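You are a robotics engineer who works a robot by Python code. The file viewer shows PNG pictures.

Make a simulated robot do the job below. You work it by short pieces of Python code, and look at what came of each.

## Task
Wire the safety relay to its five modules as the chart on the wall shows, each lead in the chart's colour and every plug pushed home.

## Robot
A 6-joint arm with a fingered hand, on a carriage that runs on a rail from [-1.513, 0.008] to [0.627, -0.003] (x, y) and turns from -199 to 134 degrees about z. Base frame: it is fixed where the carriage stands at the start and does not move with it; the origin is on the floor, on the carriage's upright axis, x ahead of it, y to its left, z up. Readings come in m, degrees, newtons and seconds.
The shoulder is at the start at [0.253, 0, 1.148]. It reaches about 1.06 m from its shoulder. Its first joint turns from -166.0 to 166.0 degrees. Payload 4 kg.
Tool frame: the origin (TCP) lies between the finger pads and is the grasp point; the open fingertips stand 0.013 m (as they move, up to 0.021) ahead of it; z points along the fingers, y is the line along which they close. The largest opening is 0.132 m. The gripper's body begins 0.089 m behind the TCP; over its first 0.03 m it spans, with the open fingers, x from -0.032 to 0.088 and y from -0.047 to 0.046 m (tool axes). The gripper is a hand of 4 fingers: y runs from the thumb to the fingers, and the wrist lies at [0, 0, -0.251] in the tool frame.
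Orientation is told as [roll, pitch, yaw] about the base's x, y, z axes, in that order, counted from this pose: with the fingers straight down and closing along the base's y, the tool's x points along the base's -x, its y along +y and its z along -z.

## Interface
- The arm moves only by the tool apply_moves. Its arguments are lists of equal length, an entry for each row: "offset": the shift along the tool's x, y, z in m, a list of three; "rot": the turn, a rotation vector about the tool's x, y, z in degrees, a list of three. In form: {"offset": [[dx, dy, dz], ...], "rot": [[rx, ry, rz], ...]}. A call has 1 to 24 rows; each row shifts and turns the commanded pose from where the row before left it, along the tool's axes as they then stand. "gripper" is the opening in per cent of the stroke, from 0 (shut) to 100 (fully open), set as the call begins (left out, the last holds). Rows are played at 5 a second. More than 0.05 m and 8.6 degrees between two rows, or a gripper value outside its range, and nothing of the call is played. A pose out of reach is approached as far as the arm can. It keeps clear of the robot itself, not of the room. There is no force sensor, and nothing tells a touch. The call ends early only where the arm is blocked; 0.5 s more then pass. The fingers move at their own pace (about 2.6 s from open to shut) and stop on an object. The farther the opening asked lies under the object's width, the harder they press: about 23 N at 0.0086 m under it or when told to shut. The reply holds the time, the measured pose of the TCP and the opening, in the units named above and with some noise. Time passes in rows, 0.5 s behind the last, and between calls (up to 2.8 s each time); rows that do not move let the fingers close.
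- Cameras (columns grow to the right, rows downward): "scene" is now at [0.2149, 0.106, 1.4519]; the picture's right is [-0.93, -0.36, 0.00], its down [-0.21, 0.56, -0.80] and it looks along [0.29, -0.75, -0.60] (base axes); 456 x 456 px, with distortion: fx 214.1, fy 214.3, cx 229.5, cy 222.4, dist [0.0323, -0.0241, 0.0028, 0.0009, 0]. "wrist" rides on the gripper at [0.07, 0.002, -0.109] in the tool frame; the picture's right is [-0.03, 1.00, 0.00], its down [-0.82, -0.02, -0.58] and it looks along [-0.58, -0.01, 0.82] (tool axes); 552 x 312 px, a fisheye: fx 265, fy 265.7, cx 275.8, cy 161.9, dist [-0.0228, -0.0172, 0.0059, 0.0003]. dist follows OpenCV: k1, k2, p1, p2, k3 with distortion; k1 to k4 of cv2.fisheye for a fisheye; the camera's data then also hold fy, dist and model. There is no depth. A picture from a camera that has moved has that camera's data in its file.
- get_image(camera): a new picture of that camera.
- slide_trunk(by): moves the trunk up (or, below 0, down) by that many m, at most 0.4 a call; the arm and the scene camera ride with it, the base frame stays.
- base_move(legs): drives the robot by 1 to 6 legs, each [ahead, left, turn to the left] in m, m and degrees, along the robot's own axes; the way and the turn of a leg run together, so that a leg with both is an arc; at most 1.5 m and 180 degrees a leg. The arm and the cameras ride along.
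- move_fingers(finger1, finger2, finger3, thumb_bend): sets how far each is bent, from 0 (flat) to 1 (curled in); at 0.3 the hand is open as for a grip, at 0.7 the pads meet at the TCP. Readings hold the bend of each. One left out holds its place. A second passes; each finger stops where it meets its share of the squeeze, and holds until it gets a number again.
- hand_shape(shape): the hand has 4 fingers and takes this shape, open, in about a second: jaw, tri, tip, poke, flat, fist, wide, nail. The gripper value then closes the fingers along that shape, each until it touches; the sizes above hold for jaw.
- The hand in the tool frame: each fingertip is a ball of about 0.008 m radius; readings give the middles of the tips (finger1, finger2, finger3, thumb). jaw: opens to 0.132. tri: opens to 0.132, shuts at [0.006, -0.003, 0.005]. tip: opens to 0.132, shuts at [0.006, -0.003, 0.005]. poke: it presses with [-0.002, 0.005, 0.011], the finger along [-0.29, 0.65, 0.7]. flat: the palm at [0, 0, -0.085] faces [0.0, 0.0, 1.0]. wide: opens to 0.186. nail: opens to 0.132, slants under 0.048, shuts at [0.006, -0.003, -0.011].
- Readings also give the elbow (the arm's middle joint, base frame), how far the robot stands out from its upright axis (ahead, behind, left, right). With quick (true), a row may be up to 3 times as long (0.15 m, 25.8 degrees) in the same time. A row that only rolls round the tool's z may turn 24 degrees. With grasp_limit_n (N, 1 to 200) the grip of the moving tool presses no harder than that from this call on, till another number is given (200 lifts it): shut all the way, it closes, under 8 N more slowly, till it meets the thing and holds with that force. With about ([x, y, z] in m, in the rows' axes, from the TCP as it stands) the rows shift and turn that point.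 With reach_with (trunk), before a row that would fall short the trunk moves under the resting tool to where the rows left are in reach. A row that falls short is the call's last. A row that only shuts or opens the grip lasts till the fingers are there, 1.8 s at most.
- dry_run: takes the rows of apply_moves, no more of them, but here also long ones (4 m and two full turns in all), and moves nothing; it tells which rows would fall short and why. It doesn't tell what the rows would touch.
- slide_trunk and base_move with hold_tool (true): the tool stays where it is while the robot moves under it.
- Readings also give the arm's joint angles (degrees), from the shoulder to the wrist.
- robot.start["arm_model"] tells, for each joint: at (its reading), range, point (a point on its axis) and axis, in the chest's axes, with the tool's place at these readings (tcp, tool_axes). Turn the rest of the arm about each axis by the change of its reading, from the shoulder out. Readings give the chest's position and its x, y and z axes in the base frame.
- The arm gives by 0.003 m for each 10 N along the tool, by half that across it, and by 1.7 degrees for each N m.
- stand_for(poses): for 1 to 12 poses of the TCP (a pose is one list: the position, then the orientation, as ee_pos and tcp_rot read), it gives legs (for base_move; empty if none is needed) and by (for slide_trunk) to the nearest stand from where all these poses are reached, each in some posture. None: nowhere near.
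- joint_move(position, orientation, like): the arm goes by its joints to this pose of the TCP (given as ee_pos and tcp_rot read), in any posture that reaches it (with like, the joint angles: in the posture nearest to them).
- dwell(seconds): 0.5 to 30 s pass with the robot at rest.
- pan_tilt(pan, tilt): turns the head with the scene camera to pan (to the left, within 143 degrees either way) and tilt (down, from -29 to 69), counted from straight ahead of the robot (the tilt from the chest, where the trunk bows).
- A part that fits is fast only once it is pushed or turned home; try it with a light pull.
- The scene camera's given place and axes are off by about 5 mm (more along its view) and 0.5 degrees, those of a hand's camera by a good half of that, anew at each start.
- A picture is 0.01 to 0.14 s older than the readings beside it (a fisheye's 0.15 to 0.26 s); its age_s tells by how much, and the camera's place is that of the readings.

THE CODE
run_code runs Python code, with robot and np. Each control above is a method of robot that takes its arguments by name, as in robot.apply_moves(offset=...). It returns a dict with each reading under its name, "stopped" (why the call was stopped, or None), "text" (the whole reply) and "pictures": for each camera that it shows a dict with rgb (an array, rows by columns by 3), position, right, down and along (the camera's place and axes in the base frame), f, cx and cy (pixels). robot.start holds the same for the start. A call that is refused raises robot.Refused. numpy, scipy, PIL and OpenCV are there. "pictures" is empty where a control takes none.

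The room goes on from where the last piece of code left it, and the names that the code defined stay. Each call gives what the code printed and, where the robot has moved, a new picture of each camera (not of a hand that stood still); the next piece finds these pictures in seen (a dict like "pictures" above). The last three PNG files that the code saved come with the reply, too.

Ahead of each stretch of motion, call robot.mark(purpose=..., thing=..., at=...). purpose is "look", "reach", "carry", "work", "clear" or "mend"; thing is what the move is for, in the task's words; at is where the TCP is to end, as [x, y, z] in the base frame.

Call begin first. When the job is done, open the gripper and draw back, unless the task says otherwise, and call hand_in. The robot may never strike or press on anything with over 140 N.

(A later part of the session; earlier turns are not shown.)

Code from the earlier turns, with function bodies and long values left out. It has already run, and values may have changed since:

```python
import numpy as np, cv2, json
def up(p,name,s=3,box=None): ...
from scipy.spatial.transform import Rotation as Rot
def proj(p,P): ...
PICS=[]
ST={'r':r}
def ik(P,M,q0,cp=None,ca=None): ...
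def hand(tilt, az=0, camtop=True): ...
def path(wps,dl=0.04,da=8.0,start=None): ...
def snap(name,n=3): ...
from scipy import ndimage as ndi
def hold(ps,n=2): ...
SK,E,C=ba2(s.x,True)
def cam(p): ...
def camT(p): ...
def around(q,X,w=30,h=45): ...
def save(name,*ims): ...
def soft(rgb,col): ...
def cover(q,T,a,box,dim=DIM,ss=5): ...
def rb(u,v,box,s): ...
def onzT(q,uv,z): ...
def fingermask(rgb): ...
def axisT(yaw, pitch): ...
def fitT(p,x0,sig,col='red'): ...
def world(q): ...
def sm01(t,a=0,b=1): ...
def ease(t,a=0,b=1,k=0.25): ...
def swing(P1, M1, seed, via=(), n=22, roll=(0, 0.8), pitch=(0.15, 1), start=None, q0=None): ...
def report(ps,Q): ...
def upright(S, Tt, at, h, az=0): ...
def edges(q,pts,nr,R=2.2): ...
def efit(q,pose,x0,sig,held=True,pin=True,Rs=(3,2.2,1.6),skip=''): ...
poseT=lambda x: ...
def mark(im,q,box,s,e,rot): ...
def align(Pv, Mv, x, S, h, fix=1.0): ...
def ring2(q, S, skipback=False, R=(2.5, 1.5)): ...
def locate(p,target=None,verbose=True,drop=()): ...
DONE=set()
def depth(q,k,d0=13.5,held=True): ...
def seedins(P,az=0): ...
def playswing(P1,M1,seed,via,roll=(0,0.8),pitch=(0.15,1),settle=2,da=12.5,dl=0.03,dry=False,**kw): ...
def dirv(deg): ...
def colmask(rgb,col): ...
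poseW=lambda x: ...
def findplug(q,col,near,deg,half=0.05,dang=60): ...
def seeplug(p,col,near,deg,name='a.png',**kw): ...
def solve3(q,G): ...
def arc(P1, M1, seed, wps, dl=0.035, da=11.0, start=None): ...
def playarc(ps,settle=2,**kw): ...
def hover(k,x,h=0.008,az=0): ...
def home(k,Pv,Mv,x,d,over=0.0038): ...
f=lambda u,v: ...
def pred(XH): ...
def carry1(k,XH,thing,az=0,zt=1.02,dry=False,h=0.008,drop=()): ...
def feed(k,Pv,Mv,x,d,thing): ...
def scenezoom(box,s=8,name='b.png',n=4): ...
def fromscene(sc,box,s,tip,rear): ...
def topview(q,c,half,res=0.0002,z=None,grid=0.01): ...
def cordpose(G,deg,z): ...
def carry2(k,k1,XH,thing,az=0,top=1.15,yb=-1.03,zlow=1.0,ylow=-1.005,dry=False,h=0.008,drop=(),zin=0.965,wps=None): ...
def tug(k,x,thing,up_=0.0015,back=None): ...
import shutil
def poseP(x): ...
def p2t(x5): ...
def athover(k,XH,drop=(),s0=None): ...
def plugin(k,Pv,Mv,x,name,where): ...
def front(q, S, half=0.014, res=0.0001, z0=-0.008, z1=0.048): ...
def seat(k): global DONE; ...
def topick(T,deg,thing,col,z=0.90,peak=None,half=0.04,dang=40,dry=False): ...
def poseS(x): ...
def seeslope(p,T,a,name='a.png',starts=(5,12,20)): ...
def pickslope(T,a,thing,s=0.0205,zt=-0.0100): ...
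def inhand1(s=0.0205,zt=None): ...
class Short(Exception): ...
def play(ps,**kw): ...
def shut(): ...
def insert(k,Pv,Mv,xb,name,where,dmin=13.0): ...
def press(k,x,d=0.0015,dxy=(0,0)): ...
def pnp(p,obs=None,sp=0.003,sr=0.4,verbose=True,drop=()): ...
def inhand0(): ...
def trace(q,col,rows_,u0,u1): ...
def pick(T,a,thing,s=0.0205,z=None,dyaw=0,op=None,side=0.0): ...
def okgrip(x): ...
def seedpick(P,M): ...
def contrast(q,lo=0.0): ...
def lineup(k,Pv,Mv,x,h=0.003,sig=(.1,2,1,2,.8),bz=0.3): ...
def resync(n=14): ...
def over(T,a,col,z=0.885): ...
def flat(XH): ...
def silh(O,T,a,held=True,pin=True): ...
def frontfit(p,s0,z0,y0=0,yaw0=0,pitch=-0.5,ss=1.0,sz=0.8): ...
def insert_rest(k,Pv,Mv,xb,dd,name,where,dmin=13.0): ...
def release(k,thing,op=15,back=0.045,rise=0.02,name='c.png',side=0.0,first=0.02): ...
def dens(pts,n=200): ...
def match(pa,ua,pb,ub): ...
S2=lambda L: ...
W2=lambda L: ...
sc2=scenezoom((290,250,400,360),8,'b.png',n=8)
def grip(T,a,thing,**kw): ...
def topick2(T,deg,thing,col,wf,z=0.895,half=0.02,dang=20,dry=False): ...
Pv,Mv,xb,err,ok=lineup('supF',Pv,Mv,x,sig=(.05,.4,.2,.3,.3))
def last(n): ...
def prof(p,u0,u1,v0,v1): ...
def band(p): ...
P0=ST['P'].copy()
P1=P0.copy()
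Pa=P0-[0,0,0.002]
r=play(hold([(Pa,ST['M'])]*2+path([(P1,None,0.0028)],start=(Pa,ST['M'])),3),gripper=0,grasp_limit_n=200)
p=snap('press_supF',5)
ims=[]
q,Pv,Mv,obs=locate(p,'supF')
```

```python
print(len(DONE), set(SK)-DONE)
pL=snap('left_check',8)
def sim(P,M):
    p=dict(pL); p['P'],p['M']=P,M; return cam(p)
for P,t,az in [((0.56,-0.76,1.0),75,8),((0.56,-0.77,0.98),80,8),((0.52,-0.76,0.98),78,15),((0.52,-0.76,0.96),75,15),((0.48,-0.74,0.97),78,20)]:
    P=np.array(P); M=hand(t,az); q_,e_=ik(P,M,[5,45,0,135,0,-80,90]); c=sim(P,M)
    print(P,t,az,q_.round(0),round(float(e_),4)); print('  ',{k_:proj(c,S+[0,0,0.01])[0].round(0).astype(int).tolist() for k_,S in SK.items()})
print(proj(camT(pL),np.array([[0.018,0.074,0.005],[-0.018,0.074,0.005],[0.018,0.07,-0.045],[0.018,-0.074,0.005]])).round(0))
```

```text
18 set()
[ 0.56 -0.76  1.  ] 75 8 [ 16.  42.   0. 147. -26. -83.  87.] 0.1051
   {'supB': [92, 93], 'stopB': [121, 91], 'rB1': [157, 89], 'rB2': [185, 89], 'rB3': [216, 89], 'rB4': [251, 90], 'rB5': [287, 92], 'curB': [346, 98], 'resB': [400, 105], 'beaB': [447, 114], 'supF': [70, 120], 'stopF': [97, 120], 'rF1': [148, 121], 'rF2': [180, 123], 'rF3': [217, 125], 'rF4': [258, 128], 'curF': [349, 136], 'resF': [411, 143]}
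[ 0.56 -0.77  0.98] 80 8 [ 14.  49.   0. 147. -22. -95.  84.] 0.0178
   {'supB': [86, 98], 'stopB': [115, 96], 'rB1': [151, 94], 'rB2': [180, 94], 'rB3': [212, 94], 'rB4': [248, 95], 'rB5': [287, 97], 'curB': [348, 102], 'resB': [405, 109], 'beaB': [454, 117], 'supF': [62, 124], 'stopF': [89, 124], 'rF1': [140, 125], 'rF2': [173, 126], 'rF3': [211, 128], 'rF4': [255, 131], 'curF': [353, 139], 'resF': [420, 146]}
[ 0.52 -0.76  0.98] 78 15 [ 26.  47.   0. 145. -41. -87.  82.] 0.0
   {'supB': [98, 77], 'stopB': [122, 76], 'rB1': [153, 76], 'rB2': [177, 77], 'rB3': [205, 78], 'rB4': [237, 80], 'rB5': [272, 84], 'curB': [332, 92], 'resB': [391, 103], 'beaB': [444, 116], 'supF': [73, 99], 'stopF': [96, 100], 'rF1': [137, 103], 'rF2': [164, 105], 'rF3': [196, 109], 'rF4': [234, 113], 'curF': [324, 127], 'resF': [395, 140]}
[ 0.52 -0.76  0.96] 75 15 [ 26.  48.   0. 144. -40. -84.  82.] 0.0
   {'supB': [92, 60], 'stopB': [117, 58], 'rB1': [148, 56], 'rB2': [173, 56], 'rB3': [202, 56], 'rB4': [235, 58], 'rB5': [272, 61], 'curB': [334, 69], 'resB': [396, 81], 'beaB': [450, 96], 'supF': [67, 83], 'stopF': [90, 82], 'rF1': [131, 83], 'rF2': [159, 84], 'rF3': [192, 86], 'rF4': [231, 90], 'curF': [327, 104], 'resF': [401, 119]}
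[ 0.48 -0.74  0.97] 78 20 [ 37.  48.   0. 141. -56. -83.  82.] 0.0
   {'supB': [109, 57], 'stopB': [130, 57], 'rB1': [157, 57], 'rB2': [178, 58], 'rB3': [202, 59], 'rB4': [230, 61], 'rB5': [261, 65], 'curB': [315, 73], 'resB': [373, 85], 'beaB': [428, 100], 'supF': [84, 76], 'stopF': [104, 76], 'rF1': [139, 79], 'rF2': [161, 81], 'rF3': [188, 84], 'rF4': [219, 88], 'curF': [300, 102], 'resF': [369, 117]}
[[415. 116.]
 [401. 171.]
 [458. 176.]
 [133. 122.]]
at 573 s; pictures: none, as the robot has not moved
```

```python
def tile(p,k_,res=0.00022):
    q=cam(p); S=SK[k_]; v=q['position']-S; v[2]=0; v/=np.linalg.norm(v); e=np.cross([0,0,1],v)
    a_=np.arange(-0.017,0.017,res); z=np.arange(0.046,-0.012,-res); A,Z=np.meshgrid(a_,z)
    uv=proj(q,S+A.ravel()[:,None]*e+Z.ravel()[:,None]*[0,0,1]).astype(np.float32)
    im=cv2.remap(q['rgb'],uv[:,0].reshape(A.shape),uv[:,1].reshape(A.shape),cv2.INTER_CUBIC); im=np.clip((im/255.)**0.75*255*1.05,0,255).astype(np.uint8)
    cv2.putText(im,k_,(2,14),0,0.55,(255,0,255),2); cv2.putText(im,p['name'],(2,im.shape[0]-4),0,0.38,(255,0,255),1); return im
src_={'supB':'left_check','stopB':'left_check','rB1':'left_check','rB2':'left_check','rB3':'left_check','rB4':'home_supF','rB5':'after_rF1','curB':'after_rF2','resB':'after_rF2','beaB':'after_rF2',
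      'supF':'left_check','stopF':'pull_rF2','rF1':'left_check','rF2':'left_check','rF3':'left_check','rF4':'home_rF1','curF':'after_rF2','resF':'after_rF2'}
T_=[tile(last(v),k_) for k_,v in src_.items()]
save('a.png',np.vstack([np.hstack(T_[:9]),np.hstack(T_[9:])]))
for P,t,az in [((0.89,-0.70,1.0),75,-30),((0.86,-0.69,1.0),72,-35),((0.90,-0.70,0.99),75,-40),((0.84,-0.70,0.99),72,-30)]:
    P=np.array(P); M=hand(t,az); q_,e_=ik(P,M,[-50,45,0,135,70,-80,90]); c=sim(P,M)
    print(P,t,az,q_.round(0),round(float(e_),4)); print('  ',{k_:proj(c,S+[0,0,0.01])[0].round(0).astype(int).tolist() for k_,S in SK.items()})
```

```text
[ 0.89 -0.7   1.  ] 75 -30 [-61.  46.   0. 117.  95. -76.  72.] 0.0
   {'supB': [187, 84], 'stopB': [234, 68], 'rB1': [278, 55], 'rB2': [303, 49], 'rB3': [325, 43], 'rB4': [345, 39], 'rB5': [363, 36], 'curB': [386, 32], 'resB': [405, 30], 'beaB': [422, 28], 'supF': [201, 109], 'stopF': [255, 89], 'rF1': [316, 70], 'rF2': [341, 63], 'rF3': [362, 57], 'rF4': [381, 53], 'curF': [411, 46], 'resF': [429, 43]}
[ 0.86 -0.69  1.  ] 72 -35 [-60.  44.   0. 119. 100. -74.  72.] 0.0
   {'supB': [151, 89], 'stopB': [197, 67], 'rB1': [240, 50], 'rB2': [266, 41], 'rB3': [290, 34], 'rB4': [311, 28], 'rB5': [330, 23], 'curB': [355, 17], 'resB': [376, 13], 'beaB': [393, 10], 'supF': [163, 114], 'stopF': [216, 89], 'rF1': [279, 63], 'rF2': [305, 53], 'rF3': [328, 46], 'rF4': [348, 40], 'curF': [381, 30], 'resF': [401, 26]}
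[ 0.9  -0.7   0.99] 75 -40 [-61.  50.   0. 107. 106. -80.  68.] 0.0
   {'supB': [164, 88], 'stopB': [210, 66], 'rB1': [251, 49], 'rB2': [274, 41], 'rB3': [295, 34], 'rB4': [314, 28], 'rB5': [330, 24], 'curB': [352, 18], 'resB': [370, 14], 'beaB': [385, 11], 'supF': [183, 110], 'stopF': [235, 84], 'rF1': [292, 59], 'rF2': [314, 50], 'rF3': [334, 43], 'rF4': [351, 38], 'curF': [378, 29], 'resF': [395, 24]}
[ 0.84 -0.7   0.99] 72 -30 [-58.  44.   0. 124.  91. -72.  77.] 0.0
   {'supB': [150, 85], 'stopB': [199, 65], 'rB1': [246, 49], 'rB2': [275, 41], 'rB3': [300, 34], 'rB4': [324, 29], 'rB5': [344, 25], 'curB': [372, 20], 'resB': [394, 18], 'beaB': [413, 16], 'supF': [158, 113], 'stopF': [215, 89], 'rF1': [285, 64], 'rF2': [314, 56], 'rF3': [339, 49], 'rF4': [362, 43], 'curF': [398, 36], 'resF': [419, 32]}
at 573 s; pictures: a.png
```

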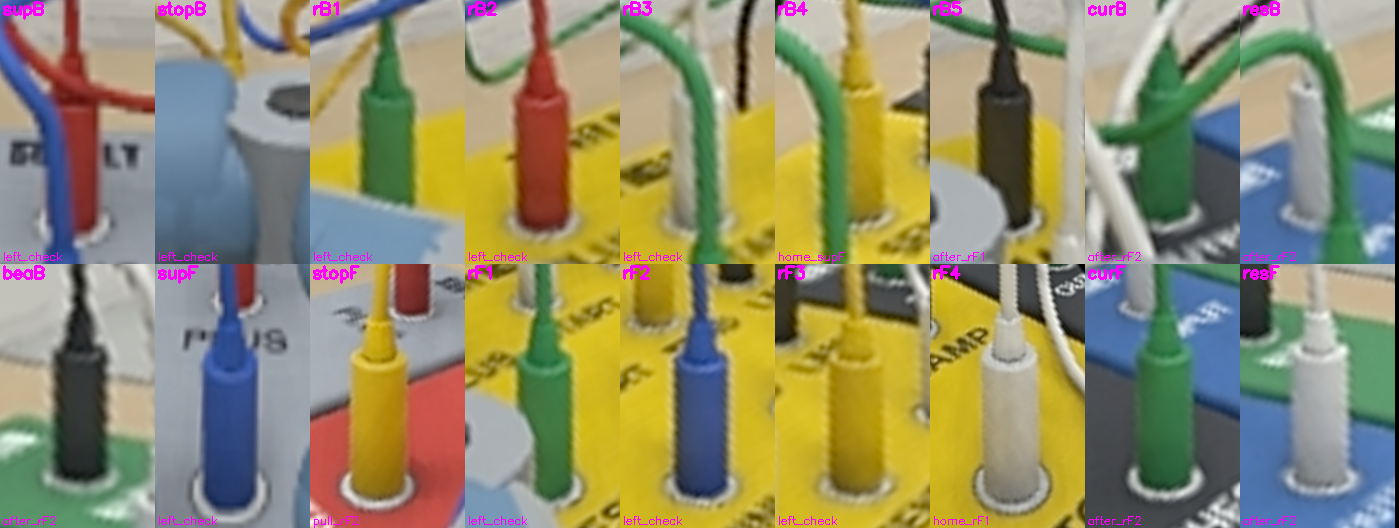

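```python
P1=np.array([0.83,-0.70,1.0]); M1=hand(78,-22); print(ik(P1,M1,[-55,45,0,125,80,-80,80]))
P0,M0=ST['P'].copy(),ST['M'].copy(); rv=Rot.from_matrix(M0.T@M1).as_rotvec(); n=10; ps=[]
for i in range(1,n+1):
    f_=ease(i/n,k=0.3); ps.append((P0+(P1-P0)*np.array([f_**1.5,f_,f_]),M0@Rot.from_rotvec(rv*f_**1.3).as_matrix()))
robot.mark(purpose="clear",thing="the wired safety relay",at=P1.tolist())
r=play(hold(ps,4),gripper=100)
pF=snap('final',10); up(pF,'b.png',4,(130,0,470,150))
T_=[tile(pF,k_) for k_ in SK]; save('a.png',np.vstack([np.hstack(T_[:9]),np.hstack(T_[9:])]))
```

```text
(array([-57.3311,  44.1659,   0.    , 131.02  ,  79.8785, -77.1146,  85.1489]), np.float64(1.8965572701060828e-15))
t 575.9 pos [ 0.8278 -0.6983  1.0005] err mm [-2.2  1.7  0.5] deg [-0.2   0.04  0.2 ] w 0.1322 q [-57.3, 44.2, 0.0, 131.5, 79.5, -77.3, 85.8] stopped None
at 576 s; pictures: scene, wrist, b.png, a.png
```

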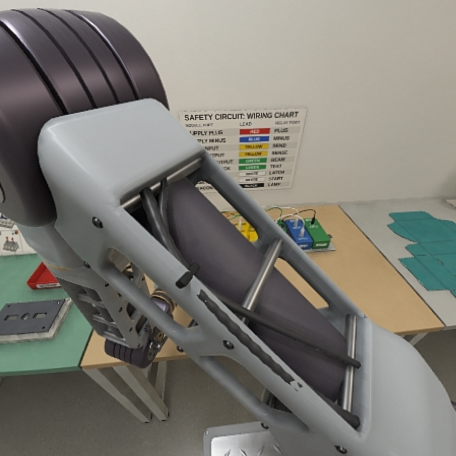

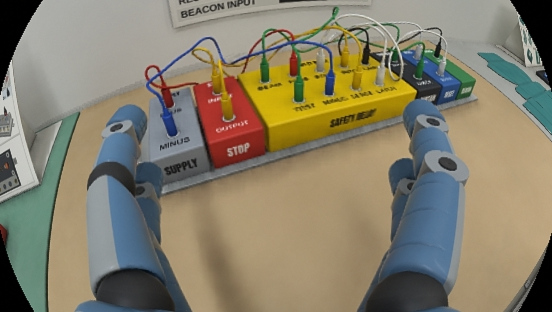

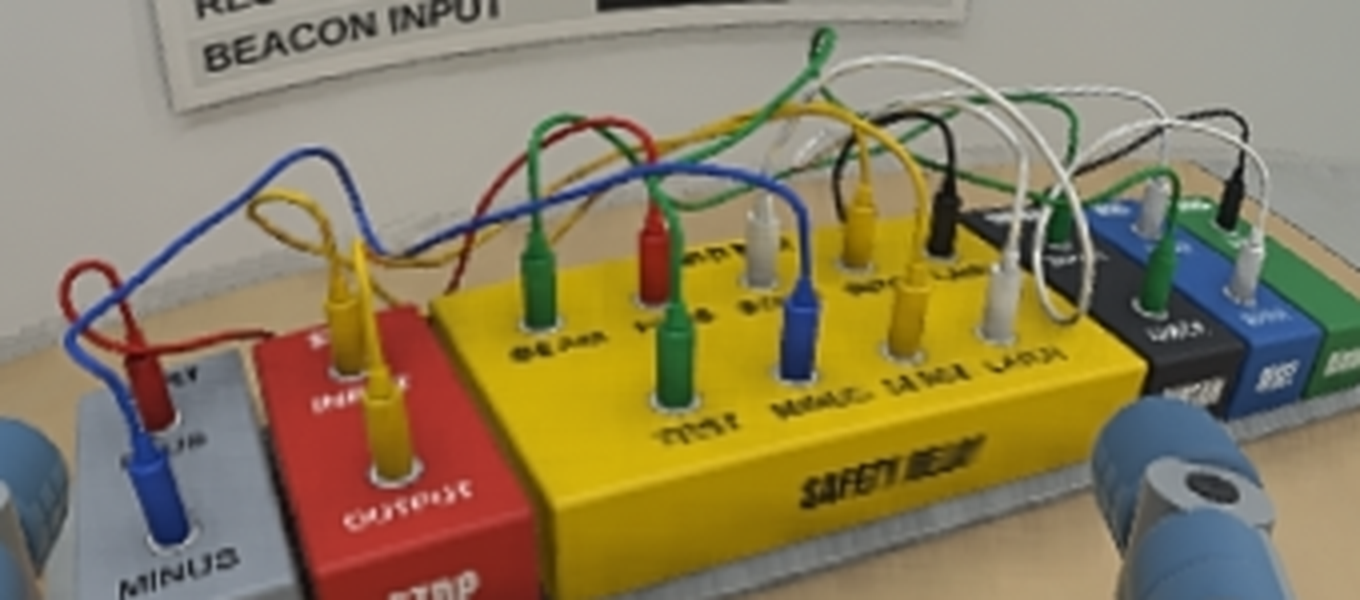

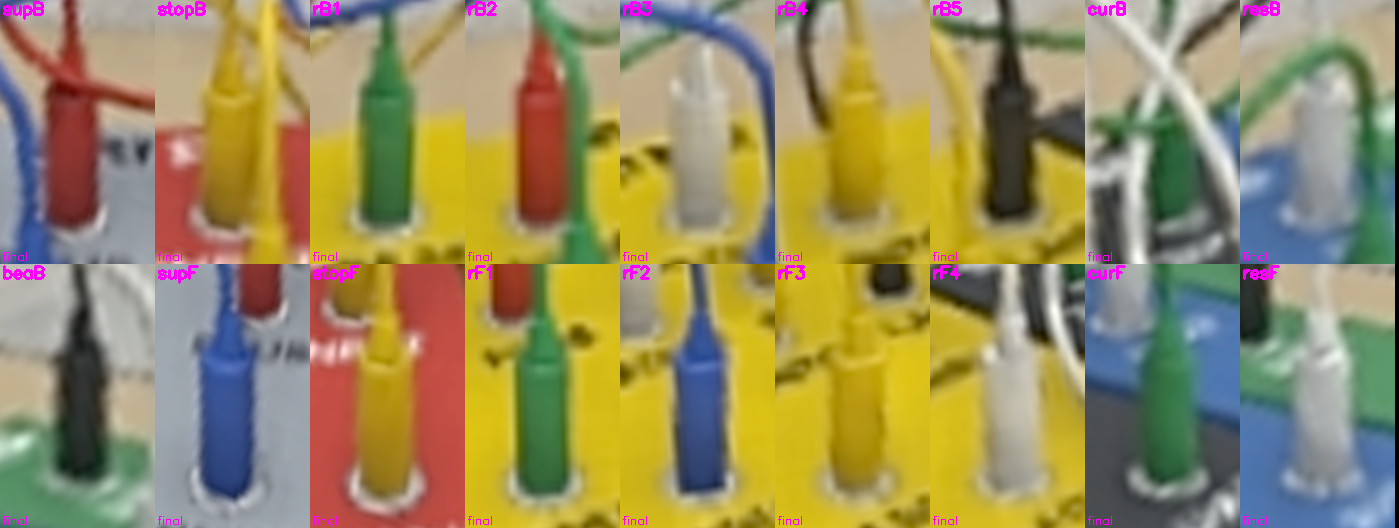

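```python
up(sc2,'a.png',8,(172,100,315,200))
```

```text
at 576 s; pictures: a.png
```

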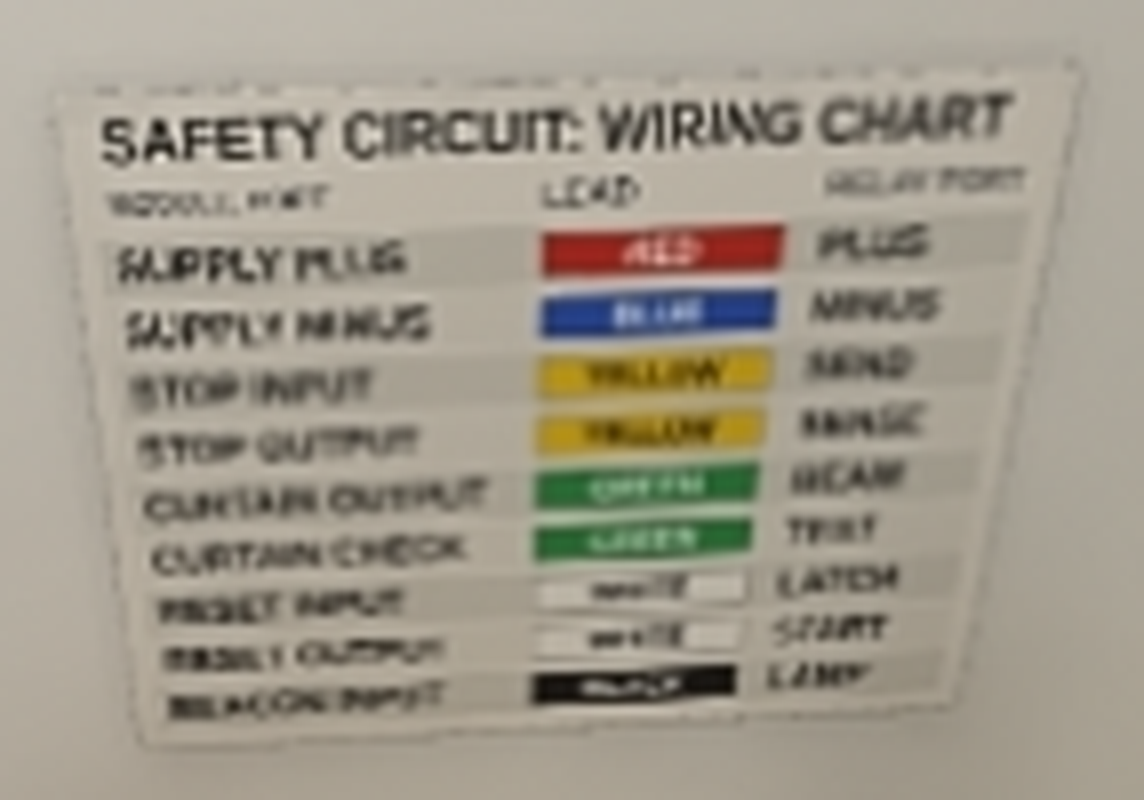

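Request:
hand_in()

```text
Handed in.
```

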